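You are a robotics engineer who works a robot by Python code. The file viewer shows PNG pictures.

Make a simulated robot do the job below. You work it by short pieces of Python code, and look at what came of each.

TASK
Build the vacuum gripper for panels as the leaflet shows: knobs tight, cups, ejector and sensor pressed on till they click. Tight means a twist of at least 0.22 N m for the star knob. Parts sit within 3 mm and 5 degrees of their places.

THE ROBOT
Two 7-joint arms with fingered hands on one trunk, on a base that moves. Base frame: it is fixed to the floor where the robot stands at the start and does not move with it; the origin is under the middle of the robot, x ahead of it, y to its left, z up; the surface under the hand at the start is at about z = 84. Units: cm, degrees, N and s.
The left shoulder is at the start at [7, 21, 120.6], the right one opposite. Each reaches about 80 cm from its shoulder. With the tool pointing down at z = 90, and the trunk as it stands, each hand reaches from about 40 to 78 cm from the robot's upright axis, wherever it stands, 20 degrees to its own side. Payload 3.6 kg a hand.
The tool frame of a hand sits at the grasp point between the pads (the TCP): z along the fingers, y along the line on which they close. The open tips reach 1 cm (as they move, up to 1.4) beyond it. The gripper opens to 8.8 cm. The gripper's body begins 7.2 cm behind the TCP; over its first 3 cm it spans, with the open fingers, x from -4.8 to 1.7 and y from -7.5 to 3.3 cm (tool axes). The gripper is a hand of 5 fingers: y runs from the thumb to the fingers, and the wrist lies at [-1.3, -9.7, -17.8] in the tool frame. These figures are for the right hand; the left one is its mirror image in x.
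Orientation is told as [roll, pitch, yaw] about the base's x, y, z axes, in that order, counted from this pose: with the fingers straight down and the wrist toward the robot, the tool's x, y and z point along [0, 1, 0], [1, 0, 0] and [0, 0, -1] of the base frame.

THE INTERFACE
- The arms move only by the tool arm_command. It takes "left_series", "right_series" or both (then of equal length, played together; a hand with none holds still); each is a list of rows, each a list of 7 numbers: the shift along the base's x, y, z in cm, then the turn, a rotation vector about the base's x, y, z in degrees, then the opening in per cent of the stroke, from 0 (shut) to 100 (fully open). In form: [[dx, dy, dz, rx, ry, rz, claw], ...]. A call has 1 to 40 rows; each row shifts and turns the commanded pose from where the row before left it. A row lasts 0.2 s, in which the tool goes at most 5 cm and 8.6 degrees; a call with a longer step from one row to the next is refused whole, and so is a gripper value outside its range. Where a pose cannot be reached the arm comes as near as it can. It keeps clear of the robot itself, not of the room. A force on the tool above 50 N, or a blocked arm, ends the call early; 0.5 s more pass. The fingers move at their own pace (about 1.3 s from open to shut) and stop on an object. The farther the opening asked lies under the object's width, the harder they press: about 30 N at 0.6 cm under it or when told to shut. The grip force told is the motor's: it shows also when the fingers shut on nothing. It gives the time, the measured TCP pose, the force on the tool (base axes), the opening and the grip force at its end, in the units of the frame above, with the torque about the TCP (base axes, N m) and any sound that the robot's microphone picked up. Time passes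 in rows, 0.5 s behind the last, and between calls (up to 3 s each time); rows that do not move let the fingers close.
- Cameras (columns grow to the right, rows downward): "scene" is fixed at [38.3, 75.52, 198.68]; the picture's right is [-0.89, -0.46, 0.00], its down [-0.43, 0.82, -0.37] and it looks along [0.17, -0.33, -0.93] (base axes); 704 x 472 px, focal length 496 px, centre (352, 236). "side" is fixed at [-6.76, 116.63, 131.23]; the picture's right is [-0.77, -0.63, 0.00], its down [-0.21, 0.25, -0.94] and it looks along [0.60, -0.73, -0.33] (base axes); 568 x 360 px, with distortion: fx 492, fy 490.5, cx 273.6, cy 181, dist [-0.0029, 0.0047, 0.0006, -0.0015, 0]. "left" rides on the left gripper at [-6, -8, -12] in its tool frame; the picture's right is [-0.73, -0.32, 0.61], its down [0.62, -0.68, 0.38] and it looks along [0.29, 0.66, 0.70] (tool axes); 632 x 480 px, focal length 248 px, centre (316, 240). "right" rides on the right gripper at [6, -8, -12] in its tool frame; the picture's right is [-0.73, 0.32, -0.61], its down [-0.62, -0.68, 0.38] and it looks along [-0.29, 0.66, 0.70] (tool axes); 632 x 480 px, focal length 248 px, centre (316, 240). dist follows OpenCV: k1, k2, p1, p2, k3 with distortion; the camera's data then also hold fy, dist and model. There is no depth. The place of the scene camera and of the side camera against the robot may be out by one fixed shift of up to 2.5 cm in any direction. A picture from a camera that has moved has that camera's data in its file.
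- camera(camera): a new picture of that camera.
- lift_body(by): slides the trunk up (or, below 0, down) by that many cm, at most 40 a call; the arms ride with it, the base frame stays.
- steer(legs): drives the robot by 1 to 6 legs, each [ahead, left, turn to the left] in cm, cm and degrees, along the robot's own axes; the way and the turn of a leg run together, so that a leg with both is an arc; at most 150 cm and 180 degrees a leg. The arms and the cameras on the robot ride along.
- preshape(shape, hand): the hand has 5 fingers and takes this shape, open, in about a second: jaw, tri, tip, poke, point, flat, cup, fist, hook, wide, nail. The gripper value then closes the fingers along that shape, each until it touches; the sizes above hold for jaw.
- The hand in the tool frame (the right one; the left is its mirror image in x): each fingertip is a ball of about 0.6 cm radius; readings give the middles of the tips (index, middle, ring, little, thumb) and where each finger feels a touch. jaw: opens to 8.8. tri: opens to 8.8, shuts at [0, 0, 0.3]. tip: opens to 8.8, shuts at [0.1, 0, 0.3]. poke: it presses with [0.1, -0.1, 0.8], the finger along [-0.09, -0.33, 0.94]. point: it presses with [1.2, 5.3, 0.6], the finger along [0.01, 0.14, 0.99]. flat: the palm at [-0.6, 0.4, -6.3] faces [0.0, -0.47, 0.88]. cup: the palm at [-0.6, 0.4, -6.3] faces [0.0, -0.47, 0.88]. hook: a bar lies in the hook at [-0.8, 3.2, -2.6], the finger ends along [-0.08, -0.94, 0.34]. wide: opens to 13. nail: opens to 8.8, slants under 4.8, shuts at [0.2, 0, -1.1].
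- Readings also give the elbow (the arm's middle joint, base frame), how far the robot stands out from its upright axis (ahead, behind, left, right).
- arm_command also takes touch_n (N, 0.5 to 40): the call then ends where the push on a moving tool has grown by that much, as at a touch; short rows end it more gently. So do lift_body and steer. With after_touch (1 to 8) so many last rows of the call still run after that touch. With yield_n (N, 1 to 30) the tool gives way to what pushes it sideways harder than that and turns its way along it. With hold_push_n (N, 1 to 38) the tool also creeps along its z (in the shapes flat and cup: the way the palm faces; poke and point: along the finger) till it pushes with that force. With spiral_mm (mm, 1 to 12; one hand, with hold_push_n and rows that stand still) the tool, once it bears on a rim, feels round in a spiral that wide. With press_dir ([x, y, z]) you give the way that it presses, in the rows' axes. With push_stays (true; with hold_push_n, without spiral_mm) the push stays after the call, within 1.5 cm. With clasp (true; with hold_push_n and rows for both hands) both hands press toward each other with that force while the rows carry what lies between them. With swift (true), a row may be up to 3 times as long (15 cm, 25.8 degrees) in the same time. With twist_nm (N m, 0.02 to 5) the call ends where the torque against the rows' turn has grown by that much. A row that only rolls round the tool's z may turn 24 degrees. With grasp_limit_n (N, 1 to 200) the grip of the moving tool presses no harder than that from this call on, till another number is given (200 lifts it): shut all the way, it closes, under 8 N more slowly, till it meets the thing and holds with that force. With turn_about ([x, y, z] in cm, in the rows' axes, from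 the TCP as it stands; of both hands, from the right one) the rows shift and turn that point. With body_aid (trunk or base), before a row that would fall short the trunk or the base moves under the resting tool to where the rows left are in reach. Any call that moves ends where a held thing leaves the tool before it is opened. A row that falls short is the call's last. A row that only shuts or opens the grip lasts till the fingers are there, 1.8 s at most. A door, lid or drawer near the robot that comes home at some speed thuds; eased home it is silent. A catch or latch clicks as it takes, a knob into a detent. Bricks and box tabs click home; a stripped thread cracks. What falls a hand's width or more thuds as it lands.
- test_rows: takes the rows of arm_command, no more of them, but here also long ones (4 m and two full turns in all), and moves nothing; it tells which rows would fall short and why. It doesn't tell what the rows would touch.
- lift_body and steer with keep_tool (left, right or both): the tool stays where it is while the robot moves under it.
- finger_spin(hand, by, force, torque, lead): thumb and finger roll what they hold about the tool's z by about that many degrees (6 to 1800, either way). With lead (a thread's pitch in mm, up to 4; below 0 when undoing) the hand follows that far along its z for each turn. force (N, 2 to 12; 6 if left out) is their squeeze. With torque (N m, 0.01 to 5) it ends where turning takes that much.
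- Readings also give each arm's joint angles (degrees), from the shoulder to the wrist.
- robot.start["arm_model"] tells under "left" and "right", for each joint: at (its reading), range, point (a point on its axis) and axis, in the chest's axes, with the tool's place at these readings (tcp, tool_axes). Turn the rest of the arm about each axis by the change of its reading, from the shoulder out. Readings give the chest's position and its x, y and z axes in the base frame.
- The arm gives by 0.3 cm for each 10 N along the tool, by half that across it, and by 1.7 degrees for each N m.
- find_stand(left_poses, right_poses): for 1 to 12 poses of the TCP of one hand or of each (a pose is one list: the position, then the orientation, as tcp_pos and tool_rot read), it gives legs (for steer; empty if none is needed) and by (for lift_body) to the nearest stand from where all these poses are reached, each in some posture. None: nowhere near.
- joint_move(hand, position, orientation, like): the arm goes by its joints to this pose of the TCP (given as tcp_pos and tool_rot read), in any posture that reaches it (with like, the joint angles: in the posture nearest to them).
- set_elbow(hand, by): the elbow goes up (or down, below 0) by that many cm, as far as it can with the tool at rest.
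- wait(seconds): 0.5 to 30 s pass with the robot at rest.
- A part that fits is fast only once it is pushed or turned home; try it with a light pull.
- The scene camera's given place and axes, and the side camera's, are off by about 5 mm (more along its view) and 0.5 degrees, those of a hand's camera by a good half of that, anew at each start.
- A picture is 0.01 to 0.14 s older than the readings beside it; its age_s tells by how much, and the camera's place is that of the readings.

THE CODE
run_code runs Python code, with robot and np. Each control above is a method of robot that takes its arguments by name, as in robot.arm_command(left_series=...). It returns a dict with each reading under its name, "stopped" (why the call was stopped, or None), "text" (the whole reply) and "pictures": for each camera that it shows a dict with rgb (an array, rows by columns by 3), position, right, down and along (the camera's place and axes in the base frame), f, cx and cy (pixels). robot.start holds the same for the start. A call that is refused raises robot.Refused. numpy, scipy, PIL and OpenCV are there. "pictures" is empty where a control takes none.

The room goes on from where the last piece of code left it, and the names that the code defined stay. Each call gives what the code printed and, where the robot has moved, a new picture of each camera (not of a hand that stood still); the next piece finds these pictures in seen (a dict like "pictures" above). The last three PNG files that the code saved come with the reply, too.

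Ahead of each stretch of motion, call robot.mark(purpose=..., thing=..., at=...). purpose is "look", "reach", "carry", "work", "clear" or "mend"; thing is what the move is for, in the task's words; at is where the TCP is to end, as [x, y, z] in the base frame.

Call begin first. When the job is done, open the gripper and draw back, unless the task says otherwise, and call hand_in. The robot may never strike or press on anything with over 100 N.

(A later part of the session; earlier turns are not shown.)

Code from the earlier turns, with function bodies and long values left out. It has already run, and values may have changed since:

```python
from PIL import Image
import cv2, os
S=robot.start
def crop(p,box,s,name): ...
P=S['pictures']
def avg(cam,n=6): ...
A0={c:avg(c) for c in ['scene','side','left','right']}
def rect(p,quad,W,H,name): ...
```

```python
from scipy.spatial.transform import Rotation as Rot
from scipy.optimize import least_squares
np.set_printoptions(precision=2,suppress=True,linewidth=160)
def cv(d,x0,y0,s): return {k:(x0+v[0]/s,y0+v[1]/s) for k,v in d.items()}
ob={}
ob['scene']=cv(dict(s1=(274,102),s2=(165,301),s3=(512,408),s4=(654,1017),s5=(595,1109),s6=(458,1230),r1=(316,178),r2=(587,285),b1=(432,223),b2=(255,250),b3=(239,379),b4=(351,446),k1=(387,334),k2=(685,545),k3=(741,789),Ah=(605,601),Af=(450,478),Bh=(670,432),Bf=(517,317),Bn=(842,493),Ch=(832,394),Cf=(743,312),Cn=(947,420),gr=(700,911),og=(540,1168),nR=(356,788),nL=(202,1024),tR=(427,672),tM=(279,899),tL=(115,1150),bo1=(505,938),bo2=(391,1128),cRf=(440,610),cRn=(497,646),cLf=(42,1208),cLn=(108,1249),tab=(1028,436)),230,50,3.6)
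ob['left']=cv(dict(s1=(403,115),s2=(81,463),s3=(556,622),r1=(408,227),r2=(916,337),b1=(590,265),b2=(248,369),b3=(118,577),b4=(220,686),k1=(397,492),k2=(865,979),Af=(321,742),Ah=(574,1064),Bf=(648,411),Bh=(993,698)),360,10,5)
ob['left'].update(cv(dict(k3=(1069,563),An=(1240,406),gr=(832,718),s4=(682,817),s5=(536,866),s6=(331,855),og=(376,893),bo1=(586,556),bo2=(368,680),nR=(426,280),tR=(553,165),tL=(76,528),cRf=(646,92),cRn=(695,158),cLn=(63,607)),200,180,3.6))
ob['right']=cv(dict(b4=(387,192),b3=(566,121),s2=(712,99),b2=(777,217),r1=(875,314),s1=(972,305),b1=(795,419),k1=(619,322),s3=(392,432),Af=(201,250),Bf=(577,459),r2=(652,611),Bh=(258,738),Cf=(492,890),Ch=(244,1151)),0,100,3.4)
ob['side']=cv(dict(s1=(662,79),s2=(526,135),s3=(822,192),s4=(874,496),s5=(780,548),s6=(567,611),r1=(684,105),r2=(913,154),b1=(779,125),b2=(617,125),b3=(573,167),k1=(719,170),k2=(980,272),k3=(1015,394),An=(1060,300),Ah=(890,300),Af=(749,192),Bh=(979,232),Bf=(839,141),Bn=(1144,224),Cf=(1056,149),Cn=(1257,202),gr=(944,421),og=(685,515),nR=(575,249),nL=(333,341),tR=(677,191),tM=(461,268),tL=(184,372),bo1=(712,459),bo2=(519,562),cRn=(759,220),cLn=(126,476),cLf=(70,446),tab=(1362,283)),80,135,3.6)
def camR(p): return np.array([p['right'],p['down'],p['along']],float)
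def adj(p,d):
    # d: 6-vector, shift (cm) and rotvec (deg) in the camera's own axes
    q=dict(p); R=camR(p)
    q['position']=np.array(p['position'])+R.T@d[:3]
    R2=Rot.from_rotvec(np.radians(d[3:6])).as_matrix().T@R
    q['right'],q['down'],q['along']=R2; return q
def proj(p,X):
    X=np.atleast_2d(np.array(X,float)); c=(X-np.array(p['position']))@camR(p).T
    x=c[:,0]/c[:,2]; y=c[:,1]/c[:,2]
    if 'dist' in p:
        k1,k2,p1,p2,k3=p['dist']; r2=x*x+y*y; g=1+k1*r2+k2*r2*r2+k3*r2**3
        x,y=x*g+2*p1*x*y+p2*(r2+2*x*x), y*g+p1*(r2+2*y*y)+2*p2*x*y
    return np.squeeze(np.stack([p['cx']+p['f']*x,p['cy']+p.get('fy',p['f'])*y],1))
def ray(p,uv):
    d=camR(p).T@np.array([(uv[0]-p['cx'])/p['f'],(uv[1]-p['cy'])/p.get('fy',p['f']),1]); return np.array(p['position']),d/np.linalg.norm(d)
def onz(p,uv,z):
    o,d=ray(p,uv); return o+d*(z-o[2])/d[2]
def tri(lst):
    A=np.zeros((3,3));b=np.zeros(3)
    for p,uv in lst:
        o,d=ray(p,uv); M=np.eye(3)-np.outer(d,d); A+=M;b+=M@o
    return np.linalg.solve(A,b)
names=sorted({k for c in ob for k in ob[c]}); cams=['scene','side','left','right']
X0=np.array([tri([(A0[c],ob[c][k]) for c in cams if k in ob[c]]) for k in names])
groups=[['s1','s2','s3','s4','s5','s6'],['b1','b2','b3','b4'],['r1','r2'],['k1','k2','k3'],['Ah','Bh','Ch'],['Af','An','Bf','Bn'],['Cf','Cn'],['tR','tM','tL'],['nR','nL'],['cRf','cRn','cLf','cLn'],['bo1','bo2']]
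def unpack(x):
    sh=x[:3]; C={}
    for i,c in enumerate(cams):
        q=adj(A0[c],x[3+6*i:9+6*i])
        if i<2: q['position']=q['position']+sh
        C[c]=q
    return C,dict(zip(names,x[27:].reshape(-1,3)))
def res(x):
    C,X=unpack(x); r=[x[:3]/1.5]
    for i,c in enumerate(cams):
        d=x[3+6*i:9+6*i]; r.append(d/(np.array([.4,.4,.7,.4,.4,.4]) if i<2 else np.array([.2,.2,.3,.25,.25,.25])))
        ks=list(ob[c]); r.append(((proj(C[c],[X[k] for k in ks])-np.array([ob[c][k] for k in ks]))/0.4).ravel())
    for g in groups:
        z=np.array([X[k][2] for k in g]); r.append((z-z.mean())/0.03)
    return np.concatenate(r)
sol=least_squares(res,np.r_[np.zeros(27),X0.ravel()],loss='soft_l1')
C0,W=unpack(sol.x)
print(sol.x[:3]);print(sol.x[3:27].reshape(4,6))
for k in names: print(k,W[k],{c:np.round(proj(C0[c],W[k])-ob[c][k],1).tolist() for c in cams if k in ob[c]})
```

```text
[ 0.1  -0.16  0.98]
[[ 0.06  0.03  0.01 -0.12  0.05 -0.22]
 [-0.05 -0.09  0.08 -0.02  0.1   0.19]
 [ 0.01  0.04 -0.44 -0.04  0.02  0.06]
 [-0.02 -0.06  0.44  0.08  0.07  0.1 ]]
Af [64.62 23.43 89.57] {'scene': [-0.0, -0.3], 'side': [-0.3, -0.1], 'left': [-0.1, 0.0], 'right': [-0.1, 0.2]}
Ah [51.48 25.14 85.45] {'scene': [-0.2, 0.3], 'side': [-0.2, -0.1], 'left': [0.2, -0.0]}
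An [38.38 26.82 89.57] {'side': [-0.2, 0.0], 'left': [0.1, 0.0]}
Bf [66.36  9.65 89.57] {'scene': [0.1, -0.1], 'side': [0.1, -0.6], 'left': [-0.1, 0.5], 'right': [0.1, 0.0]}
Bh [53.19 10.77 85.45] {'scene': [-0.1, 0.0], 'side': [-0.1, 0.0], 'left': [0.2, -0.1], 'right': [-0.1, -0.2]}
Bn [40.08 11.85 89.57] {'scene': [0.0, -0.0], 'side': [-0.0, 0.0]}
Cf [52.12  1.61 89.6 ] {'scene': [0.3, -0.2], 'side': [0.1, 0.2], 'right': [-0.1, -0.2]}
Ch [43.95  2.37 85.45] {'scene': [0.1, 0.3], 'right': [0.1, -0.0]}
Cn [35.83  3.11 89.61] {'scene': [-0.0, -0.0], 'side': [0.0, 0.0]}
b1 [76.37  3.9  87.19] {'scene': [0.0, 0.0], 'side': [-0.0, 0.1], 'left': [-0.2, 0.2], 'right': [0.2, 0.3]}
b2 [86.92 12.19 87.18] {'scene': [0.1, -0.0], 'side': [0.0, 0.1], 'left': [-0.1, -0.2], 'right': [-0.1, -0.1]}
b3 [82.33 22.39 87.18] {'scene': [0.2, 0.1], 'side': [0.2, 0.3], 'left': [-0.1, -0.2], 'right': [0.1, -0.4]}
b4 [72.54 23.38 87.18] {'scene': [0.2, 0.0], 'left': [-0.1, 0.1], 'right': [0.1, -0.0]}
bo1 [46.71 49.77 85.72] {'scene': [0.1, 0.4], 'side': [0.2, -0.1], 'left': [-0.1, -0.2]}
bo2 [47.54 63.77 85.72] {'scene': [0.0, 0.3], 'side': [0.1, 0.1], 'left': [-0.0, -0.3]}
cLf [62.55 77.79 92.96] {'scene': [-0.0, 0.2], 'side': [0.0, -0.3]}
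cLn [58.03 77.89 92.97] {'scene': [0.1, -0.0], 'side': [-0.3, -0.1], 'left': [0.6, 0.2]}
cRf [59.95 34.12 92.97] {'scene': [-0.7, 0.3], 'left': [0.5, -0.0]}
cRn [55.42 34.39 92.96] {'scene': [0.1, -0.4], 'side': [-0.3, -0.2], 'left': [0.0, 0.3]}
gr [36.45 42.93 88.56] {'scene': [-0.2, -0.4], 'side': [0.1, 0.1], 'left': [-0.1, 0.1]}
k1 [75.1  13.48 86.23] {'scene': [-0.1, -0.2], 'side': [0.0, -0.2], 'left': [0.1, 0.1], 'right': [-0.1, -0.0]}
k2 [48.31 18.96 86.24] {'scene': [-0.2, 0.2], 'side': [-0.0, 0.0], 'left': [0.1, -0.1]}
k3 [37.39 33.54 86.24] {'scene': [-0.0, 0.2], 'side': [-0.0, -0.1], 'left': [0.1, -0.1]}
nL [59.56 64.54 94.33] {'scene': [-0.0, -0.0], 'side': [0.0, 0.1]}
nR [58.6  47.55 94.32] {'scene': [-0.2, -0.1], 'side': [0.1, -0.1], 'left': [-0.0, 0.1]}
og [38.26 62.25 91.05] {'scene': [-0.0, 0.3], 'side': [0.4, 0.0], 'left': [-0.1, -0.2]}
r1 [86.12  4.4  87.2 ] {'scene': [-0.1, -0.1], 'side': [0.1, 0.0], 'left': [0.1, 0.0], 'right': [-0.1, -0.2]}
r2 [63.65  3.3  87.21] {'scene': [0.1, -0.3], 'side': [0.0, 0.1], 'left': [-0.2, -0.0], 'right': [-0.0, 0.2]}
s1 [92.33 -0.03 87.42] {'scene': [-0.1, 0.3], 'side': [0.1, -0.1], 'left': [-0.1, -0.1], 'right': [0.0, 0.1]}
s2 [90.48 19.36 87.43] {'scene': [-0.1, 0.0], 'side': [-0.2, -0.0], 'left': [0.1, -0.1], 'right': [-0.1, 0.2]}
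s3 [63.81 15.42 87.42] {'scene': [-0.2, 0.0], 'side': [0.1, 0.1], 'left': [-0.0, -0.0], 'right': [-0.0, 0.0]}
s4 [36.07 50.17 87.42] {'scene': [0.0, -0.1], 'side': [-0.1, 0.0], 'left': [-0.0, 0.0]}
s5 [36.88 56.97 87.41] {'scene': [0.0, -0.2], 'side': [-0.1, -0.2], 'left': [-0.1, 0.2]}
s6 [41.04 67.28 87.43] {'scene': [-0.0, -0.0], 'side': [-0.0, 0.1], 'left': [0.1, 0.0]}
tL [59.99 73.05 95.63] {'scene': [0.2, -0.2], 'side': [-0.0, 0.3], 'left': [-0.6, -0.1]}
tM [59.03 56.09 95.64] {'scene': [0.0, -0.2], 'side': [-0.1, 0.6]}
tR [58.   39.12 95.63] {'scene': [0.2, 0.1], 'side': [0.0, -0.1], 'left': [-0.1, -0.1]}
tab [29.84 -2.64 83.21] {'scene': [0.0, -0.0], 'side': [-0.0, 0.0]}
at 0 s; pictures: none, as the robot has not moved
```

```python
for nm,a,b in [('TL',(42.5,254),None),('TR',(198,79),(174,55)),('BR',(280.5,179),(217,165)),('BL',(167.5,331),(51.5,212.5)),('shelfR',(288,176),(225,166)),('shelfL',(166,341),(44,221))]:
    if b: print(nm,tri([(C0['scene'],a),(C0['side'],b)]))
for uv in [(350,471),(515,171),(298,64),(0,430)]: print('table',onz(C0['scene'],uv,84.2))
for uv in [(462,315),(470,290),(500,345),(560,380),(480,250)]: print('base',onz(C0['scene'],uv,20))
def P(x,y,z,yaw=0,roll=0,pitch=0): return [x,y,z,roll,pitch,yaw]
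print(robot.find_stand(left_poses=[P(36.5,42.9,87),P(59.6,64.5,96),P(38.3,62.3,88),P(58.6,47.5,97),P(51.5,25,85,-90),P(60,73,94,-90),P(37.4,33.5,86),P(73.2,72.3,98),P(36,50,86)],
  right_poses=[P(53,10.8,85,90),P(58,39,94,90),P(44,2.4,85,90),P(59,56,94,90),P(48.3,19,86),P(75,13.5,86)]))
print(robot.find_stand(right_poses=[P(92.3,0,86.5),P(90.5,19.4,86.5),P(71.2,38.3,98),P(67.2,55.6,98,30),P(50.8,56.6,98,45),P(44.8,39.9,98,45)]))
print(robot.find_stand(right_poses=[P(92.3,0,86.5)]))
crop(A0['scene'],(440,0,704,472),2.5,'a.png')
```

```text
TR [ 94.27  32.74 121.59]
BR [79.28 33.62 95.38]
BL [81.67 75.69 95.58]
shelfR [78.28 31.86 94.88]
shelfL [81.13 77.58 94.59]
table [35.04 81.94 84.2 ]
table [30.07 -1.94 84.2 ]
table [98.54 -5.65 84.2 ]
table [105.81 110.2   84.2 ]
base [21.13 20.64 20.  ]
base [22.21 10.51 20.  ]
base [ 4.77 24.32 20.  ]
base [-18.27  25.85  20.  ]
base [24.99 -6.03 20.  ]
{'stopped': None, 'text': 'legs: [[22.5, 37.5, 0.0], [0.0, 0.0, 15.0]]\nby: 10.0', 'legs': [[22.5, 37.5, 0.0], [0.0, 0.0, 15.0]], 'by': 10.0, 'pictures': {}}
{'stopped': None, 'text': 'legs: None\nby: None', 'legs': None, 'by': None, 'pictures': {}}
{'stopped': None, 'text': 'legs: [[30.0, 37.5, 0.0], [0.0, 0.0, 15.0]]\nby: 0.0', 'legs': [[30.0, 37.5, 0.0], [0.0, 0.0, 15.0]], 'by': 0.0, 'pictures': {}}
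at 0 s; pictures: scene, side, a.png
```

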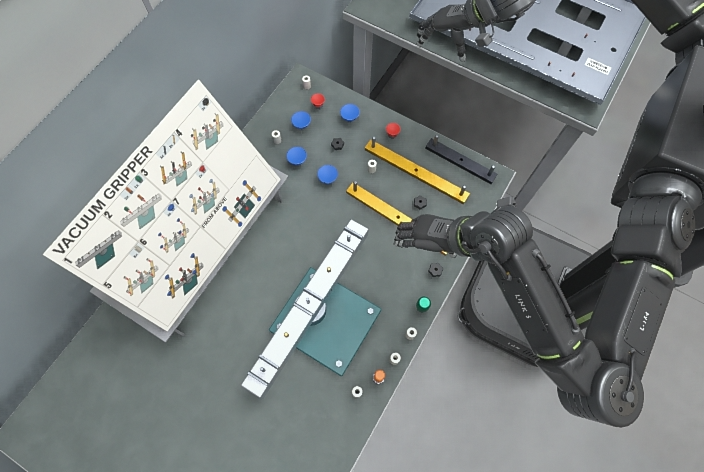

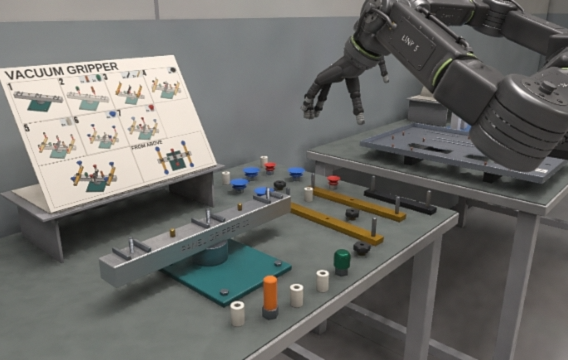

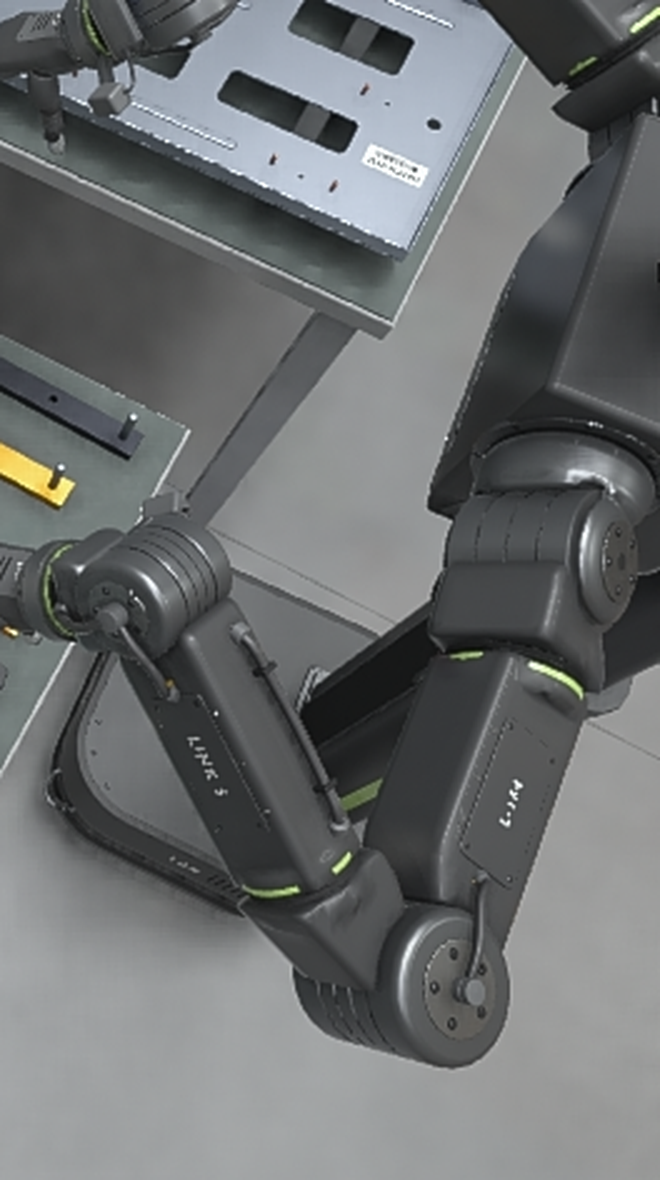

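```python
AM=S['arm_model']
R0=np.array([[0,1,0],[1,0,0],[0,0,-1.]]).T   # columns: tool x,y,z in base
def Rtool(rpy): return Rot.from_euler('xyz',rpy,degrees=True).as_matrix()@R0
def fk(h,q):
    m=AM[h]; R=np.eye(3); t=np.zeros(3); pts=[];axs=[]
    for i in range(7):
        a=np.array(m['axis'][i]); a=a/np.linalg.norm(a); p=np.array(m['point'][i])
        pts.append(R@p+t); axs.append(R@a)
        Ri=Rot.from_rotvec(a*np.radians(q[i]-m['at'][i])).as_matrix()
        t=R@(p-Ri@p)+t; R=R@Ri
    return R@np.array(m['tcp'])+t, R@np.array(m['tool_axes']).T, np.array(pts), np.array(axs)
def ik(h,pos,R,q0,it=60):
    rg=np.array(AM[h]['range']); q=np.array(q0,float); mid=rg.mean(1); hw=(rg[:,1]-rg[:,0])/2
    for k in range(it):
        p,Rr,pts,axs=fk(h,q)
        e=np.r_[pos-p,20*Rot.from_matrix(R@Rr.T).as_rotvec()]
        J=np.r_[np.cross(axs,p-pts).T,20*axs.T]
        Jp=J.T@np.linalg.inv(J@J.T+0.5*np.eye(6))
        u=(q-mid)/hw
        dq=Jp@e+(np.eye(7)-Jp@J)@(-0.25*u**5)*(k<it-10)
        dq*=min(1,0.3/np.abs(dq).max())
        q=np.clip(q+np.degrees(dq),rg[:,0],rg[:,1])
    return q,np.linalg.norm(e),np.min(np.minimum(q-rg[:,0],rg[:,1]-q))
def reach(h,pose,stand,q0=None):
    Rz=Rot.from_euler('z',stand[2],degrees=True).as_matrix()
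    pos=Rz.T@(np.array(pose[:3],float)-np.array([stand[0],stand[1],120.55+stand[3]])); R=Rz.T@Rtool(pose[3:])
    return ik(h,pos,R,AM[h]['at'] if q0 is None else q0)
def tab(h,pts,stand,yaws,q0=None):
    print(h,stand,yaws)
    for n,p in pts.items():
        o=[]
        for y in yaws:
            q,e,m=reach(h,P(*p,y),stand,q0); o.append('%3d'%m if e<0.1 else ' --')
        print('%4s'%n,' '.join(o))
Lp=dict(gr=(36.5,42.9,87),nL=(59.6,64.5,96),og=(38.3,62.3,88),nR=(58.6,47.5,97),A=(51.5,25,85),tL=(60,73,95),tM=(59,56,95),tR=(58,39,95),k3=(37.4,33.5,86),k2=(48.3,19,86),s4=(36,50,86),s6=(41,67,86),Lf=(73.2,72.3,100),Ln=(46.8,73.8,100),Mn=(50.8,56.6,100),B=(53,11,85),C=(44,2.4,85))
Rp=dict(gr=(36.5,42.9,87),B=(53,11,85),C=(44,2.4,85),tR=(58,39,95),tM=(59,56,95),k2=(48.3,19,86),k1=(75,13.5,86),s3=(63.8,15.4,86))
qL=[20,40,0,90,0,-30,0]
for st in [(5,36,0,0)]:
    tab('left',Lp,st,[-120,-90,-60,-30,0,30,60])
    tab('right',Rp,st,[-60,-30,0,30,60,90,120])
```

```text
left (5, 36, 0, 0) [-120, -90, -60, -30, 0, 30, 60]
  gr  --  --  --  --  --  --  --
  nL  --  --  --  10  12   8   0
  og   3  11  14   5  --  --  --
  nR  --  --  --   1  --  --  --
   A  --  --  --  --  --  --  --
  tL  --  --  --   6  15  12   7
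  tM  --  --  --   7   5  --  --
  tR  --  --  --  --  --  --  --
  k3  --  --  --  --  --  --  --
  k2  --  --  --  --  --  --  --
  s4  --  --  --  --  --  --  --
  s6  --   4  20  16   8   2  --
  Lf  --  --  --  --  --  --  --
  Ln  --  12  17  18  14   3  13
  Mn   1   7  17  17  11   4  --
   B  --  --  --  --  --  --  --
   C  --  --  --  --  --  --  --
right (5, 36, 0, 0) [-60, -30, 0, 30, 60, 90, 120]
  gr  --  --   5   9  14  22  --
   B   3   6  13  23  --  --  --
   C  --   3   6   4  --  --  --
  tR   0   8  16  29   4  --  --
  tM  --  --   2  11   3  --  --
  k2   4   3   7  19   0  --  --
  k1  10  27  33  --  --  --  --
  s3   6  15  25  13  --  --  --
at 0 s; pictures: none, as the robot has not moved
```

```python
def rv(a,t):
    K=np.array([[0,-a[2],a[1]],[a[2],0,-a[0]],[-a[1],a[0],0]]); return np.eye(3)+np.sin(t)*K+(1-np.cos(t))*K@K
MM={h:dict(ax=np.array(AM[h]['axis'])/np.linalg.norm(AM[h]['axis'],axis=1)[:,None],pt=np.array(AM[h]['point']),at=np.array(AM[h]['at']),tcp=np.array(AM[h]['tcp']),T=np.array(AM[h]['tool_axes']).T,rg=np.array(AM[h]['range'])) for h in AM}
def fk(h,q):
    m=MM[h]; R=np.eye(3); t=np.zeros(3); pts=np.zeros((7,3));axs=np.zeros((7,3))
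    for i in range(7):
        a=m['ax'][i]; p=m['pt'][i]; pts[i]=R@p+t; axs[i]=R@a
        Ri=rv(a,np.radians(q[i]-m['at'][i])); t=R@(p-Ri@p)+t; R=R@Ri
    return R@m['tcp']+t,R@m['T'],pts,axs
def ik(h,pos,R,q0,it=70):
    rg=MM[h]['rg']; q=np.array(q0,float)
    for k in range(it):
        p,Rr,pts,axs=fk(h,q)
        e=np.r_[pos-p,20*Rot.from_matrix(R@Rr.T).as_rotvec()]
        J=np.r_[np.cross(axs,p-pts).T,20*axs.T]
        lo=q-rg[:,0]; hi=rg[:,1]-q
        g=np.exp(-lo/12)-np.exp(-hi/12)
        w=np.ones(7)
        for _ in range(3):
            Jw=J*w; dq=w*(Jw.T@np.linalg.solve(Jw@Jw.T+0.3*np.eye(6),e))
            bad=((lo<0.01)&(dq<0))|((hi<0.01)&(dq>0))
            if not bad.any(): break
            w[bad]=0
        n=np.linalg.svd(J)[2][-1]
        if k<it-8: dq=dq+n*(n@g)*0.25
        dq*=min(1,0.25/max(1e-9,np.abs(dq).max()))
        q=np.clip(q+np.degrees(dq),rg[:,0],rg[:,1])
    return q,np.linalg.norm(e),np.min(np.minimum(q-rg[:,0],rg[:,1]-q))
for st in [(5,36,0,0)]:
    tab('left',Lp,st,[-120,-90,-60,-30,0,30,60])
    tab('right',Rp,st,[-60,-30,0,30,60,90,120])
for pose in [P(73.2,72.3,100),P(59,56,95),P(36.5,42.9,87)]:
    q,e,m=reach('left',pose,(5,36,0,0)); print(q,e,m,fk('left',q)[2][3])
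print(robot.test_rows(left_series=[[68.2-40.8,36.3-39.5,100-113.4,0,0,0,100]])['text'])
```

```text
left (5, 36, 0, 0) [-120, -90, -60, -30, 0, 30, 60]
  gr  --  --  --  --  --  --  --
  nL  --  --   1  12  12   8   0
  og   6  14  14   5  --  --  --
  nR  --  --   1   1  --  --  --
   A  --  --  --  --  --  --  --
  tL  --  --   0   9  15  12   7
  tM  --  --   0   7   5   0  --
  tR  --  --  --  --  --  --  --
  k3  --  --  --  --  --  --  --
  k2  --  --  --  --  --  --  --
  s4  --   0   0  --  --  --  --
  s6   1   7  21  16   8   3   0
  Lf  --  --  --  --   0  --  --
  Ln   0  13  19  21  15   4  14
  Mn   4   9  19  17  11   5  --
   B  --  --  --  --  --  --  --
   C  --  --  --  --  --  --  --
right (5, 36, 0, 0) [-60, -30, 0, 30, 60, 90, 120]
  gr  --   0   5  12  13  23   0
   B   5  10  12  26  --  --  --
   C   0   3   5   5  --  --  --
  tR   2  11  20  31   4  --  --
  tM  --  --   2  12   3  --  --
  k2   4   4   7  18   1  --  --
  k1   9  28  33  --  --  --  --
  s3   9  18  26  16  --  --  --
[-66.   145.05  28.17  60.99 129.62 -26.77   7.63] 8.572093834673362e-10 0.0 [31.44 37.3   8.35]
[-60.49 140.94  35.09 111.73  50.88 -40.47  94.34] 4.3172921101678395e-14 5.510982041758595 [29.52 38.88 10.33]
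[-66.   147.    52.71 144.    57.16 -81.   119.75] 12.698937536700912 0.0 [32.07 35.62  9.52]
every row is in reach
left fingertips at the last pose, as now bent (base frame): [[73.1, 35.7, 100.0], [73.2, 37.1, 99.9], [73.2, 38.5, 100.2], [73.0, 39.8, 101.8], [63.2, 36.2, 100.1]]
at 0 s; pictures: scene, side
```

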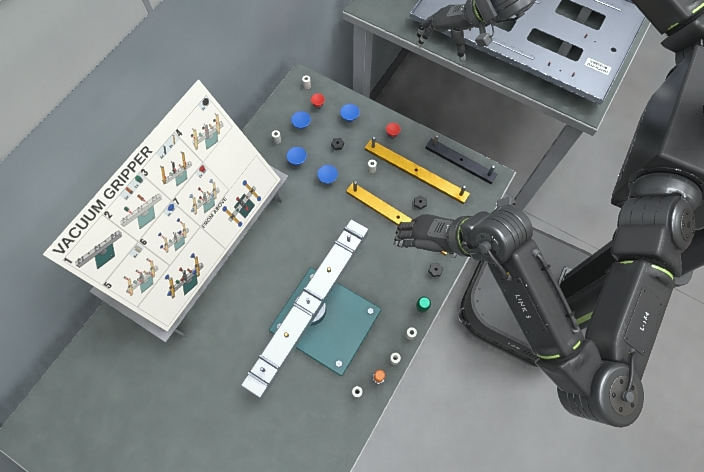

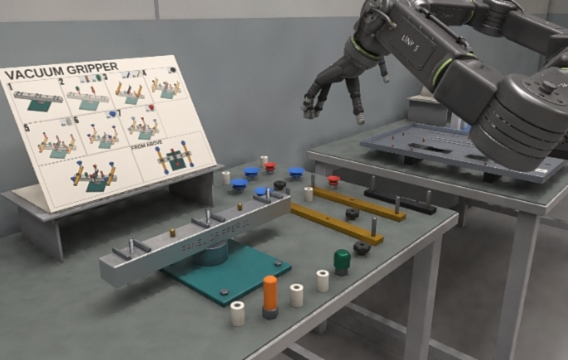

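```python
import itertools
qr=MM['right']['at']; pr,Rr,ptr,_=fk('right',qr)
Mi=np.diag([1,-1,1.])
best=[]
for s in itertools.product([1,-1],repeat=4):
    sg=np.array([1,1,s[0],1,s[1],s[2],s[3]])
    p,R,pt,_=fk('left',qr*sg)
    best.append((np.linalg.norm(p-Mi@pr)+np.linalg.norm(R-Mi@Rr@np.diag([-1,1,1]))*10,sg))
best.sort(key=lambda a:a[0]); print(best[:3])
SG=best[0][1]; qLm=qr*SG
for st in [(5,36,0,0),(5,36,0,10)]:
    tab('left',Lp,st,[-120,-90,-60,-30,0,30,60],qLm)
    tab('right',Rp,st,[-60,-30,0,30,60,90,120])
```

```text
[(np.float64(0.3662781130389663), array([1, 1, 1, 1, 1, 1, 1])), (np.float64(22.56720288060295), array([ 1,  1,  1,  1, -1, -1, -1])), (np.float64(33.0310053083041), array([ 1,  1,  1,  1,  1,  1, -1]))]
left (5, 36, 0, 0) [-120, -90, -60, -30, 0, 30, 60]
  gr  --   2   5  --   1   4   8
  nL  --  --  --  --  28  13   5
  og  --  --  --   5  --  --  --
  nR  --  --  --  35  21  13   7
   A  --  --  32  22  13   4  --
  tL  --  --  --  --  32  18   7
  tM  --  --  --  21  24  12   6
  tR  --  --  --  33  20  13   5
  k3  --  17  13   6   6   3   1
  k2  --  --  25  17   5  --  --
  s4  --  --   5  --  --  --   1
  s6  --  --  --  16   0   1  --
  Lf  --  --  --  --  10  24  11
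  Ln  --  --  --  --  15   5  --
  Mn  --  --  --  17  11   7   4
   B  --  --   7   3  --  --  --
   C  --  --  --  --  --  --  --
right (5, 36, 0, 0) [-60, -30, 0, 30, 60, 90, 120]
  gr  --   0   5  12  13  23   0
   B   5  10  12  26  --  --  --
   C   0   3   5   5  --  --  --
  tR   2  11  20  31   4  --  --
  tM  --  --   2  12   3  --  --
  k2   4   4   7  18   1  --  --
  k1   9  28  33  --  --  --  --
  s3   9  18  26  16  --  --  --
left (5, 36, 0, 10) [-120, -90, -60, -30, 0, 30, 60]
  gr  --   8   7  --  --  --   2
  nL  --  --  --   1  25  18   8
  og  --  --  --  11  --  --  --
  nR  --  --  --  32  22  12   7
   A  --  --  29  11  15   4  --
  tL  --  --  --  --  36  23  12
  tM  --  --  --  28  18  14   7
  tR  --  --  --  25  21  11   5
  k3  --  16   4  --   1   0   0
  k2  --  --  22  13   6  --  --
  s4  --  --  10  --  --  --  --
  s6  --  --  --  16   1  --   0
  Lf  --  --  --  --   9  31  17
  Ln  --  --  --  25  21  16   0
  Mn  --  --  --  22  16   6   4
   B  --  --  --  --  --  --  --
   C  --  --  --  --  --  --  --
right (5, 36, 0, 10) [-60, -30, 0, 30, 60, 90, 120]
  gr  --  --   1   0   2  21  --
   B   8   8   0  23   0  --  --
   C   4  --   5  21  --  --  --
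  tR   1  10  20  26   8  --  --
  tM  --  --   0   9  --  --  --
  k2   4   6  --   9  11  --  --
  k1  --  --   8  --  --  --  --
  s3  12  23  16  19  --  --  --
at 0 s; pictures: none, as the robot has not moved
```

```python
qA=np.array([110,21.6,-94,93,-106,60,-107.]); qB=np.array([100,40,-94,93,74,-60,73.])
for st in [(5,36,0,0)]:
    tab('left',Lp,st,[-120,-90,-60,-30,0,30,60],qB)
    tab('right',Rp,st,[-60,-30,0,30,60,90,120],qB)
for y in [-30,0,30,60,90]:
    for q0 in (qA,qB):
        q,e,m=reach('right',P(58,39,95,y),(5,36,0,0),q0); print(y,q,round(e,2),fk('right',q)[2][3])
```

```text
left (5, 36, 0, 0) [-120, -90, -60, -30, 0, 30, 60]
  gr  24  14   5   1   0  --  --
  nL  --  11  29  38  27  13   5
  og  16  24  14   5  --  --  --
  nR   6  24  37  33  20  12   7
   A  23  34  36  24  12   4  --
  tL  --   2  22  38  34  18   7
  tM   2  19  35  37  23  12   6
  tR  11  29  39  31  20  12   5
  k3  33  23  15   9   3   1  --
  k2  18  26  26  19   6  --  --
  s4  23  14   5  --  --  --  --
  s6  13  29  26  16   8   5  --
  Lf  --  --  --  25  33  23  11
  Ln  --   4  20  25  15   5  --
  Mn   7  20  27  17  11   7   4
   B  --   2   8   4  --  --  --
   C  --  --  --  --  --  --  --
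right (5, 36, 0, 0) [-60, -30, 0, 30, 60, 90, 120]
  gr  --   0   4  10  18  25  36
   B   4   9  27  34  45  26  11
   C   0  11  16  25  35  25  11
  tR   2  11  19  30  39  30  11
  tM  --  --   2  12  15   9  --
  k2   3   3  13  20  29  35  20
  k1   9  26  41  35  --  --  --
  s3   9  16  31  47  38  16  --
-30 [ 110.32   -5.77 -129.63   87.56 -100.04   69.34  -54.57] 0.0 [ 35.75 -15.89   8.86]
-30 [ 110.19   -5.68 -129.47   87.57   79.81  -69.5   125.41] 0.0 [ 35.78 -15.93   8.8 ]
0 [ 105.4     7.61 -122.56   97.35 -119.49   60.66  -76.08] 0.0 [ 36.75 -22.83   6.72]
0 [ 104.83    7.96 -121.88   97.36   60.12  -61.26  103.54] 0.0 [ 36.8  -23.     6.45]
30 [  95.94   19.84 -111.59   98.86 -123.11   48.99 -113.53] 0.0 [ 36.44 -29.06   2.08]
30 [  94.15   20.46 -109.37   98.87   56.24  -50.56   65.13] 0.0 [ 36.41 -29.34   1.25]
60 [  95.84   22.2  -112.29   91.77  -93.04   33.49 -167.05] 0.0 [ 36.09 -30.29   1.95]
60 [  88.04   24.38 -101.56   91.78   80.78  -41.29   11.58] 0.0 [ 35.8  -31.26  -1.52]
90 [ 106.98   29.15 -123.7    96.85  -98.85   25.87 -172.  ] 13.17 [ 33.93 -34.03   6.67]
90 [ 85.75  20.51 -98.15  77.42 113.23 -50.26 -43.7 ] 0.0 [ 36.35 -29.24  -2.56]
at 0 s; pictures: none, as the robot has not moved
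```

```python
# analytic-ish fast reach: sample the swivel angle
def build(h):
    m=MM[h]; return m
m=MM['right']
Sh={h:MM[h]['pt'][1] for h in MM}; Wr={h:MM[h]['pt'][5] for h in MM}
def sub1(a,p,q):
    p=p-a*(a@p); q=q-a*(a@q); return np.arctan2(a@np.cross(p,q),p@q)
def three(a1,a2,a3,R):
    # R = Rot(a1,t1)Rot(a2,t2)Rot(a3,t3)
    v=R@a3; c=a1@v
    A=a1@(a3-a2*(a2@a3)); B=a1@np.cross(a2,a3); C=c-(a1@a2)*(a2@a3)
    r=np.hypot(A,B); out=[]
    if abs(C)>r: return out
    for s in (1,-1):
        t2=np.arctan2(B,A)+s*np.arccos(C/r); R2=rv(a2,t2); t1=sub1(a1,R2@a3,v)
        R3=(rv(a1,t1)@R2).T@R; u=np.cross(a3,[.3,.5,.8]); out.append(np.degrees([t1,t2,sub1(a3,u,R3@u)]))
    return out
def wrap(a): return (np.array(a)+180)%360-180
def iks(h,pos,R,n=24):
    m=MM[h]; ax=m['ax']; Rd=R@m['T'].T; w=pos+Rd@(Wr[h]-m['tcp']); d=w-Sh[h]; L=np.linalg.norm(d)
    e=m['pt'][3]; u=Wr[h]-e; v=Sh[h]-e; a=ax[3]
    up=u-a*(a@u); vp=v-a*(a@v); c=(up@up+vp@vp-(L*L-(a@(u-v))**2))/(2*np.linalg.norm(up)*np.linalg.norm(vp))
    if abs(c)>1: return []
    out=[]
    for s in (1,-1):
        t4=sub1(a,u,v)+s*np.arccos(c); q4=wrap(m['at'][3]+np.degrees(t4))
        if not 2<q4<144: continue
        R4=rv(a,t4); w0=e+R4@u-Sh[h]; k=np.cross(w0,d); Ra=rv(k/np.linalg.norm(k),np.arctan2(np.linalg.norm(k),w0@d))
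        for ph in np.linspace(0,2*np.pi,n,endpoint=False):
            Rs=rv(d/L,ph)@Ra; el=Sh[h]+Rs@(e-Sh[h])
            sgn=1 if h=='left' else -1
            if el[2]+120.5<100 or (el[1]*sgn<8): continue
            q123=[wrap(m['at'][:3]+t) for t in three(*ax[:3],Rs)]
            q567=[wrap(m['at'][4:]+t) for t in three(*ax[4:],(Rs@R4).T@Rd)]
            for x in q123:
                for y in q567:
                    q=np.r_[x,q4,y]; out.append((np.min(np.minimum(q-m['rg'][:,0],m['rg'][:,1]-q)),q,el))
    return out
def marg(h,pose,stand,wb=-1,full=False):
    Rz=rv([0,0,1],np.radians(stand[2]))
    pos=Rz.T@(np.array(pose[:3],float)-np.array([stand[0],stand[1],120.55+stand[3]])); R=Rz.T@Rtool(pose[3:])
    o=[s for s in iks(h,pos,R,36) if s[1][1]<88 and s[1][5]*wb>0]
    if not o: return (-99,None,None) if full else -99
    b=max(o,key=lambda s:s[0]); return b if full else b[0]
def row(h,items,st,wb=-1):
    o=[]
    for n,p,ys in items:
        ms=[marg(h,P(*p,y),st,wb) for y in ys]; i=int(np.argmax(ms)); o.append('%s %d@%d'%(n,ms[i],ys[i]))
    return ' | '.join(o)
YL=[-120,-90,-60,-30,0]; YR=[0,30,60,90]
L1=[('gr',(36.5,42.9,87),YL),('og',(38.3,62.3,88),YL),('A',(51.5,25,85),[-97]),('tL',(60,73,94),[-93]),('tLh',(60,73,102),[-93]),('k3',(37.4,33.5,86),YL),('s4',(36,50,86),YL),('s5',(37,57,86),YL),('Lf',(73.2,72.3,100),YL),('Ln',(46.8,73.8,100),YL)]
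R1=[('B',(53,11,85),[85]),('tR',(58,39,94),[87]),('C',(44,2.4,85),[85]),('tM',(59,56,94),[87]),('tMh',(59,56,104),[87]),('k1',(75,13.5,86),YR),('k2',(48.3,19,86),YR)]
for st in [(5,36,0,0),(8,38,0,0),(8,40,0,0),(10,40,0,0),(10,38,10,0),(12,40,0,5)]:
    print(st); print('  ',row('left',L1,st)); print('  ',row('right',R1,st))
L2=[('b3',(82.3,22.4,87),YL),('b4',(72.5,23.4,87),YL),('s2',(90.5,19.4,87),YL),('Lf',(73.2,72.3,100),YL),('Ln',(46.8,73.8,100),YL),('Mn',(50.8,56.6,100),YL),('Rn',(44.8,39.9,100),YL)]
R2=[('s1',(92.3,0,86.5),YR),('s2',(90.5,19.4,86.5),YR),('s3',(63.8,15.4,86),YR),('r2',(63.6,3.3,86),YR),('Rf',(71.2,38.3,100),YR),('Rn',(44.8,39.9,100),YR+[120]),('Mf',(67.2,55.6,100),YR),('Mn',(50.8,56.6,100),YR+[120])]
for st in [(18,38,0,0),(20,38,0,0),(22,38,0,0),(22,38,0,-5),(20,38,-10,0),(24,38,0,0)]:
    print(st); print('  ',row('left',L2,st)); print('  ',row('right',R2,st))
```

```text
(5, 36, 0, 0)
   gr 24@-120 | og 24@-90 | A 33@-97 | tL 3@-93 | tLh 0@-93 | k3 33@-120 | s4 23@-120 | s5 27@-120 | Lf 33@0 | Ln 22@-30
   B 31@85 | tR 35@87 | C 29@85 | tM 10@87 | tMh 11@87 | k1 41@0 | k2 35@90
(8, 38, 0, 0)
   gr 19@-120 | og 17@-120 | A 31@-97 | tL 10@-93 | tLh 5@-93 | k3 30@-120 | s4 17@-120 | s5 20@-120 | Lf 33@-30 | Ln 14@-30
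   B 32@85 | tR 38@87 | C 29@85 | tM 19@87 | tMh 20@87 | k1 44@30 | k2 34@90
(8, 40, 0, 0)
   gr 20@-120 | og 19@-120 | A 28@-97 | tL 12@-93 | tLh 8@-93 | k3 32@-120 | s4 17@-120 | s5 19@-120 | Lf 33@-30 | Ln 15@-60
   B 29@85 | tR 37@87 | C 25@85 | tM 23@87 | tMh 24@87 | k1 43@30 | k2 33@90
(10, 40, 0, 0)
   gr 16@-120 | og 18@-120 | A 30@-97 | tL 15@-93 | tLh 7@-93 | k3 29@-120 | s4 13@-120 | s5 15@-120 | Lf 34@-30 | Ln 14@-60
   B 32@85 | tR 39@87 | C 27@85 | tM 25@87 | tMh 26@87 | k1 45@30 | k2 31@90
(10, 38, 10, 0)
   gr 23@-120 | og 24@-120 | A 20@-97 | tL 8@-93 | tLh 4@-93 | k3 34@-120 | s4 20@-120 | s5 23@-120 | Lf 35@-30 | Ln 22@-60
   B 37@85 | tR 38@87 | C 9@85 | tM 36@87 | tMh 36@87 | k1 48@30 | k2 23@90
(12, 40, 0, 5)
   gr 19@-120 | og 20@-120 | A 29@-97 | tL 20@-93 | tLh 12@-93 | k3 32@-120 | s4 17@-120 | s5 19@-120 | Lf 38@-30 | Ln 17@-60
   B 37@85 | tR 38@87 | C 33@85 | tM 26@87 | tMh 28@87 | k1 51@30 | k2 33@90
(18, 38, 0, 0)
   b3 -99@-120 | b4 24@-60 | s2 -99@-120 | Lf 32@-30 | Ln 12@-60 | Mn 18@-120 | Rn 9@-120
   s1 -99@0 | s2 36@0 | s3 37@60 | r2 40@60 | Rf 37@60 | Rn 13@120 | Mf 25@60 | Mn 26@90
(20, 38, 0, 0)
   b3 8@-30 | b4 26@-60 | s2 -99@-120 | Lf 31@-30 | Ln 10@-60 | Mn 14@-120 | Rn 5@-120
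   s1 -99@0 | s2 40@0 | s3 34@90 | r2 42@60 | Rf 38@60 | Rn 9@120 | Mf 26@60 | Mn 25@90
(22, 38, 0, 0)
   b3 13@-30 | b4 28@-60 | s2 -99@-120 | Lf 31@-30 | Ln 11@-120 | Mn 9@-120 | Rn 1@-120
   s1 29@0 | s2 44@30 | s3 35@90 | r2 41@60 | Rf 38@60 | Rn 6@120 | Mf 26@60 | Mn 24@90
(22, 38, 0, -5)
   b3 15@-30 | b4 29@-60 | s2 -99@-120 | Lf 28@-30 | Ln 7@-60 | Mn 9@-120 | Rn 1@-120
   s1 39@0 | s2 40@30 | s3 32@90 | r2 30@60 | Rf 35@60 | Rn 6@120 | Mf 26@60 | Mn 25@90
(20, 38, -10, 0)
   b3 28@-30 | b4 40@-60 | s2 -99@-120 | Lf 30@-30 | Ln 13@-120 | Mn 4@-120 | Rn -99@-120
   s1 -99@0 | s2 -99@0 | s3 41@60 | r2 39@30 | Rf 38@60 | Rn 17@120 | Mf 12@60 | Mn 15@90
(24, 38, 0, 0)
   b3 16@-60 | b4 30@-60 | s2 -99@-120 | Lf 31@-30 | Ln 13@-120 | Mn 5@-120 | Rn -99@-120
   s1 44@0 | s2 45@30 | s3 32@90 | r2 37@60 | Rf 34@90 | Rn 2@120 | Mf 27@90 | Mn 23@90
at 0 s; pictures: none, as the robot has not moved
```

```python
st=(10,41,0,4)
print(row('left',L1,st)); print(row('right',R1,st))
for y in (-120,-100,-90,-75):
    print(y,[ (n,int(marg('left',P(*p,y),st))) for n,p in [('gr',(36.5,42.9,87)),('grh',(36.5,42.9,100)),('og',(38.3,62.3,88)),('s4',(36,50,86)),('s4h',(36,50,100)),('nL',(59.6,64.5,97)),('nR',(58.6,47.5,97))]])
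for pose in [P(38,44,99,-95),P(42,48,104,-90),P(44,55,106,-80)]:
    mg,q,el=marg('left',pose,st,full=True); print(pose,mg,q,el)
    for t in np.linspace(0,1,7):
        p,R,pts,_=fk('left',MM['left']['at']*(1-t)+q*t); o=np.array([st[0],st[1],120.55+st[3]]); print('   ',p+o,pts[3]+o,R[:,2])
# the table leg near the way
print(onz(C0['side'],(80+1205/3.6,135+738/3.6),50),tri([(C0['side'],(80+1362/3.6,135+283/3.6)),(C0['scene'],(515.5,171))]))
for uv in [(1205,420),(1255,380),(1300,350)]:
    o,d=ray(C0['side'],(80+uv[0]/3.6,135+uv[1]/3.6)); print([ (o+d*(x-o[0])/d[0]).round(1) for x in (32,34,36)])
```

```text
gr 22@-120 | og 22@-120 | A 26@-97 | tL 18@-93 | tLh 11@-93 | k3 35@-120 | s4 19@-120 | s5 20@-120 | Lf 37@-30 | Ln 18@-60
B 33@85 | tR 39@87 | C 28@85 | tM 26@87 | tMh 28@87 | k1 48@30 | k2 36@90
-120 [('gr', 22), ('grh', 10), ('og', 22), ('s4', 19), ('s4h', 5), ('nL', 11), ('nR', 19)]
-100 [('gr', 16), ('grh', 3), ('og', 18), ('s4', 13), ('s4h', -99), ('nL', 18), ('nR', 32)]
-90 [('gr', 13), ('grh', -99), ('og', 15), ('s4', 11), ('s4h', -99), ('nL', 26), ('nR', 35)]
-75 [('gr', 9), ('grh', -99), ('og', 11), ('s4', 7), ('s4h', -99), ('nL', 31), ('nR', 40)]
[38, 44, 99, 0, 0, -95] 4.128182570634067 [ 61.62  47.45 -79.92 139.87  73.15 -60.17  -6.37] [ 27.1   41.55 -10.27]
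    [ 50.4   80.21 117.82] [ 16.5   92.66 123.41] [ 0.  0. -1.]
    [ 49.75  78.11 111.99] [ 16.    92.26 119.57] [-0.04 -0.05 -1.  ]
    [ 49.7   72.41 107.03] [ 17.55  91.27 115.43] [-0.08 -0.11 -0.99]
    [ 49.33  63.96 103.91] [ 21.12  89.67 112.07] [-0.09 -0.16 -0.98]
    [ 47.35  54.74 102.46] [ 26.18  87.55 110.44] [-0.09 -0.16 -0.98]
    [ 43.22  47.3  101.31] [ 31.84  85.09 111.13] [-0.06 -0.11 -0.99]
    [38.   43.99 99.  ] [ 37.11  82.54 114.27] [ 0. -0. -1.]
[42, 48, 104, 0, 0, -90] 6.244440871269035 [ 69.61  55.83 -74.6  137.76  88.25 -60.77 -11.55] [25.34 44.68 -5.94]
    [ 50.4   80.21 117.82] [ 16.5   92.66 123.41] [ 0.  0. -1.]
    [ 49.97  77.54 113.54] [ 16.46  92.37 120.25] [-0.03 -0.05 -1.  ]
    [ 50.06  72.24 110.06] [ 18.18  91.69 116.99] [-0.05 -0.12 -0.99]
    [ 49.88  65.02 107.93] [ 21.58  90.59 114.56] [-0.06 -0.16 -0.99]
    [ 48.5   57.35 106.88] [ 26.15  89.13 113.78] [-0.06 -0.16 -0.99]
    [ 45.61  51.11 105.89] [ 31.05  87.44 115.1 ] [-0.04 -0.11 -0.99]
    [ 42.    47.99 104.  ] [ 35.34  85.68 118.6 ] [ 0. -0. -1.]
[44, 55, 106, 0, 0, -80] 6.229682838896508 [ 58.8   69.07 -57.77 137.77  94.78 -63.95 -16.26] [18.88 48.65 -5.41]
    [ 50.4   80.21 117.82] [ 16.5   92.66 123.41] [ 0.  0. -1.]
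    [ 49.99  77.36 114.56] [ 16.87  92.52 121.4 ] [-0.03 -0.02 -1.  ]
    [ 49.7   73.27 111.81] [ 18.13  92.22 119.44] [-0.05 -0.04 -1.  ]
    [ 49.21  68.28 109.76] [ 20.23  91.75 117.93] [-0.05 -0.06 -1.  ]
    [ 48.17  63.05 108.34] [ 22.97  91.13 117.23] [-0.04 -0.06 -1.  ]
    [ 46.4   58.36 107.21] [ 26.    90.41 117.6 ] [-0.02 -0.04 -1.  ]
    [ 44.    54.99 106.  ] [ 28.89  89.65 119.14] [ 0. -0. -1.]
[33.24  8.99 50.  ] [29.9  -2.66 83.2 ]
[array([32. , 18.4, 80.2]), array([34. , 13.3, 77.5]), array([36. ,  8.2, 74.8])]
[array([32. , 10.4, 79.9]), array([34. ,  4.9, 77.2]), array([36. , -0.6, 74.5])]
[array([32. ,  2.4, 79.2]), array([34. , -3.6, 76.4]), array([36. , -9.5, 73.7])]
at 0 s; pictures: none, as the robot has not moved
```

```python
L1b=[('gr',(36.5,42.9,87),[-95]),('grh',(37,43.5,95),[-95]),('og',(38.3,62.3,88),[-95]),('ogh',(38.3,62.3,98),[-95]),('A',(51.5,25,85),[-97]),('tL',(60,73,94),[-93]),('tLh',(60,72,100),[-93]),('s4',(36,50,86),[-95]),('s4h',(36,50,94),[-95]),('Lf',(73.2,72.3,100),[-60]),('Ln',(46.8,73.8,100),[-60])]
for st in [(6,43,0,6),(7,43,0,8),(8,42,0,6),(8,43,0,9),(6,44,0,4)]:
    print(st); print('  ',row('left',L1b,st)); print('  ',row('right',R1,st))
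```

```text
(6, 43, 0, 6)
   gr 25@-95 | grh 16@-95 | og 25@-95 | ogh 14@-95 | A 17@-97 | tL 15@-93 | tLh 15@-93 | s4 22@-95 | s4h 12@-95 | Lf 12@-60 | Ln 28@-60
   B 28@85 | tR 38@87 | C 27@85 | tM 25@87 | tMh 27@87 | k1 38@0 | k2 38@90
(7, 43, 0, 8)
   gr 27@-95 | grh 16@-95 | og 26@-95 | ogh 14@-95 | A 17@-97 | tL 17@-93 | tLh 17@-93 | s4 24@-95 | s4h 12@-95 | Lf 18@-60 | Ln 27@-60
   B 28@85 | tR 41@87 | C 28@85 | tM 25@87 | tMh 28@87 | k1 39@0 | k2 40@90
(8, 42, 0, 6)
   gr 21@-95 | grh 12@-95 | og 22@-95 | ogh 11@-95 | A 22@-97 | tL 17@-93 | tLh 17@-93 | s4 19@-95 | s4h 8@-95 | Lf 19@-60 | Ln 25@-60
   B 30@85 | tR 40@87 | C 28@85 | tM 25@87 | tMh 28@87 | k1 47@0 | k2 36@90
(8, 43, 0, 9)
   gr 27@-95 | grh 16@-95 | og 26@-95 | ogh 13@-95 | A 17@-97 | tL 18@-93 | tLh 19@-93 | s4 24@-95 | s4h 12@-95 | Lf 22@-60 | Ln 26@-60
   B 29@85 | tR 40@87 | C 27@85 | tM 26@87 | tMh 29@87 | k1 42@0 | k2 40@90
(6, 44, 0, 4)
   gr 23@-95 | grh 15@-95 | og 22@-95 | ogh 12@-95 | A 16@-97 | tL 16@-93 | tLh 15@-93 | s4 20@-95 | s4h 10@-95 | Lf 16@-60 | Ln 26@-60
   B 28@85 | tR 37@87 | C 24@85 | tM 27@87 | tMh 29@87 | k1 42@0 | k2 36@60
at 0 s; pictures: none, as the robot has not moved
```

```python
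st=(8,42,0,7)
for pose in [P(52,10,102,85),P(54,12,108,85)]:
    mg,q,el=marg('right',pose,st,full=True); print(pose,mg,q,el)
    for t in np.linspace(0,1,9):
        p,R,pts,_=fk('right',MM['right']['at']*(1-t)+q*t); o=np.array([st[0],st[1],120.55+st[3]]); print('   ',p+o,pts[3]+o,pts[5]+o,R[:,2])
for pose in [P(37.5,44,97,-95),P(38,45,100,-95)]:
    mg,q,el=marg('left',pose,st,full=True); print(pose,mg,q,el)
    for t in np.linspace(0,1,7):
        p,R,pts,_=fk('left',MM['left']['at']*(1-t)+q*t); o=np.array([st[0],st[1],120.55+st[3]]); print('   ',p+o,pts[3]+o,R[:,2])
```

```text
[52, 10, 102, 0, 0, 85] 18.28761931754201 [  88.16   75.33 -101.87   97.96  124.31  -62.71  -75.27] [ 17.22 -50.15  -0.95]
    [ 64.29  40.09 122.41] [ 42.5   12.22 137.75] [ 54.53  38.79 140.15] [ 0.  0. -1.]
    [ 59.15  44.32 120.88] [ 41.83   8.81 135.97] [ 56.71  33.92 138.13] [-0.37  0.49 -0.79]
    [ 58.09  46.66 125.92] [ 40.67   5.57 134.17] [ 58.23  28.93 135.78] [-0.44  0.86 -0.25]
    [ 63.32  43.69 132.09] [ 39.05   2.54 132.43] [ 59.05  23.89 133.19] [-0.1   0.94  0.33]
    [ 71.65  34.63 133.06] [ 36.98  -0.24 130.82] [ 59.15  18.86 130.45] [0.48 0.65 0.59]
    [ 76.84  22.53 126.19] [ 34.52  -2.73 129.37] [ 58.53  13.91 127.64] [0.92 0.17 0.36]
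    [ 74.29  12.6  114.55] [ 31.7   -4.9  128.16] [ 57.17   9.12 124.86] [ 0.95 -0.22 -0.22]
    [ 64.43   8.59 104.65] [ 28.57  -6.71 127.23] [ 55.13   4.53 122.21] [ 0.56 -0.28 -0.78]
    [ 52.     9.99 102.  ] [ 25.22  -8.15 126.6 ] [ 52.42   0.22 119.77] [ 0.  0. -1.]
[54, 12, 108, 0, 0, 85] 19.003003146791002 [ 116.99   68.76 -127.67   97.35  134.41  -62.    -73.77] [ 19.33 -48.96   4.43]
    [ 64.29  40.09 122.41] [ 42.5   12.22 137.75] [ 54.53  38.79 140.15] [ 0.  0. -1.]
    [ 59.14  43.97 121.35] [ 41.45   9.2  137.56] [ 56.38  34.34 138.98] [-0.36  0.45 -0.82]
    [ 57.92  46.6  126.51] [ 40.12   6.3  137.23] [ 57.74  29.67 137.68] [-0.43  0.84 -0.32]
    [ 62.9   44.48 133.33] [ 38.53   3.54 136.74] [ 58.56  24.87 136.22] [-0.1   0.96  0.24]
    [ 71.21  36.05 135.82] [ 36.68   0.96 136.1 ] [ 58.84  20.02 134.56] [0.46 0.71 0.53]
    [ 76.8   23.9  130.78] [ 34.62  -1.41 135.3 ] [ 58.55  15.24 132.7 ] [0.91 0.21 0.35]
    [ 74.93  13.61 120.33] [ 32.35  -3.53 134.35] [ 57.7   10.61 130.62] [ 0.96 -0.22 -0.19]
    [ 65.78   9.73 110.71] [ 29.91  -5.39 133.24] [ 56.31   6.23 128.31] [ 0.57 -0.3  -0.76]
    [ 54.    11.99 107.99] [ 27.33  -6.96 131.98] [ 54.42   2.22 125.77] [ 0.  0. -1.]
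[37.5, 44, 97, 0, 0, -95] 11.626932875062607 [ 49.76  43.86 -76.34 132.37  67.05 -61.03 -13.65] [ 25.59  40.1  -14.89]
    [ 48.4   81.21 120.82] [ 14.5   93.66 126.41] [ 0.  0. -1.]
    [ 47.67  80.3  114.02] [ 13.65  93.21 122.36] [-0.06 -0.04 -1.  ]
    [ 47.53  75.48 107.76] [ 14.74  92.1  117.86] [-0.11 -0.09 -0.99]
    [ 47.4   67.35 103.23] [ 17.81  90.29 113.9 ] [-0.14 -0.13 -0.98]
    [ 46.03  57.7  100.7 ] [ 22.48  87.88 111.37] [-0.13 -0.13 -0.98]
    [42.56 49.05 99.16] [ 28.02  85.07 110.87] [-0.09 -0.08 -0.99]
    [37.5  43.99 97.  ] [ 33.6   82.1  112.65] [ 0. -0. -1.]
[38, 45, 100, 0, 0, -95] 9.353275098312338 [ 56.41  46.43 -76.93 134.65  73.08 -60.8  -12.51] [ 26.45  41.16 -12.15]
    [ 48.4   81.21 120.82] [ 14.5   93.66 126.41] [ 0.  0. -1.]
    [ 47.76  79.71 114.7 ] [ 13.87  93.25 122.53] [-0.05 -0.04 -1.  ]
    [ 47.76  74.57 109.27] [ 15.22  92.24 118.29] [-0.09 -0.1  -0.99]
    [ 47.67  66.47 105.55] [ 18.56  90.59 114.71] [-0.11 -0.15 -0.98]
    [ 46.24  57.21 103.59] [ 23.43  88.4  112.7 ] [-0.11 -0.15 -0.98]
    [ 42.77  49.25 102.24] [ 29.03  85.84 112.87] [-0.07 -0.1  -0.99]
    [ 38.    44.99 100.  ] [ 34.45  83.15 115.4 ] [ 0. -0. -1.]
at 0 s; pictures: none, as the robot has not moved
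```

```python
LOG=[]
def show(r,h=None):
    global last
    last=r; LOG.append(r['text'])
    hs=[h] if h else ['left','right']
    print('t',r.get('time_s'),'stopped:',r['stopped'])
    for k in hs:
        if k+'_tcp_pos' in r: print(' ',k,r[k+'_tcp_pos'],r[k+'_tool_rot'],'F',r[k+'_wrist_force'],'T',r[k+'_ft_torque'],'w',r[k+'_width'],'g',r[k+'_grip_force'],'q',r[k+'_joint angles'])
    known=('time_s','left_','right_','trunk travel','robot x','stands out','chest ')
    for l in r['text'].split('\n'):
        if not l.startswith(known): print('  >',l)
    return r
robot.mark(purpose='reach',thing='sensor',at=[48.8,81.5,120.4])
r=show(robot.lift_body(by=7))
r=robot.steer(legs=[[2,28,0],[6,14,0]]); last=r
print(r['text'])
```

```text
t 1.4 stopped: None
  left [40.96, 39.51, 120.36] [-0.2, 0.1, -0.1] F [-0.2, -0.3, -0.1] T [0.01, -0.01, 0.02] w 8.77 g 0.1 q [-48.4, 83.0, 74.1, 125.0, 83.0, -81.1, 28.5]
  right [56.83, -1.73, 121.99] [0.0, 0.1, 0.0] F [1.0, -0.4, 0.1] T [0.01, -0.02, -0.04] w 8.78 g 0.0 q [110.6, 21.6, -94.2, 92.8, -106.0, 80.8, -106.9]
time_s: 5.4
left_tcp_pos: [48.59, 81.39, 120.55]
left_tool_rot: [-0.1, 0.1, 0.0]
left_wrist_force: [0.3, -1.2, -0.2]
left_ft_torque: [-0.02, -0.03, 0.0]
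left_width: 8.77
left_grip_force: 0.0
left_shape: jaw
left_fingertips: [[-0.58, 4.86, 0.22], [0.83, 4.95, 0.31], [2.35, 5.01, 0.0], [3.63, 4.76, -1.58], [-0.01, -5.0, 0.08]]
left_joint angles: [-48.3, 83.0, 74.2, 125.0, 83.1, -81.2, 28.5]
left_elbow: [14.5, 93.97, 126.36]
right_tcp_pos: [64.49, 40.4, 122.23]
right_tool_rot: [0.1, 0.1, 0.1]
right_wrist_force: [0.6, -0.6, 0.4]
right_ft_torque: [-0.01, 0.01, 0.01]
right_width: 8.78
right_grip_force: 0.1
right_shape: jaw
right_fingertips: [[0.46, 4.89, 0.22], [-0.85, 4.97, 0.25], [-2.36, 5.04, 0.07], [-3.56, 4.79, -1.61], [0.02, -5.08, 0.1]]
right_joint angles: [110.7, 21.5, -94.1, 92.7, -105.8, 80.9, -107.0]
right_elbow: [42.8, 12.42, 137.79]
trunk travel left (down, up): [-81.1, 12.9]
robot x, y, heading: [8.04, 41.93, 0.0]
stands out: [63.2, 26.7, 58.3, 35.7]
chest position: [8.06, 42.1, 127.43]
chest axes: [[1.0, 0.0014, -0.0019], [-0.0014, 1.0, -0.0005], [0.0019, 0.0005, 1.0]]
at 5 s; pictures: scene, right, left, side
```

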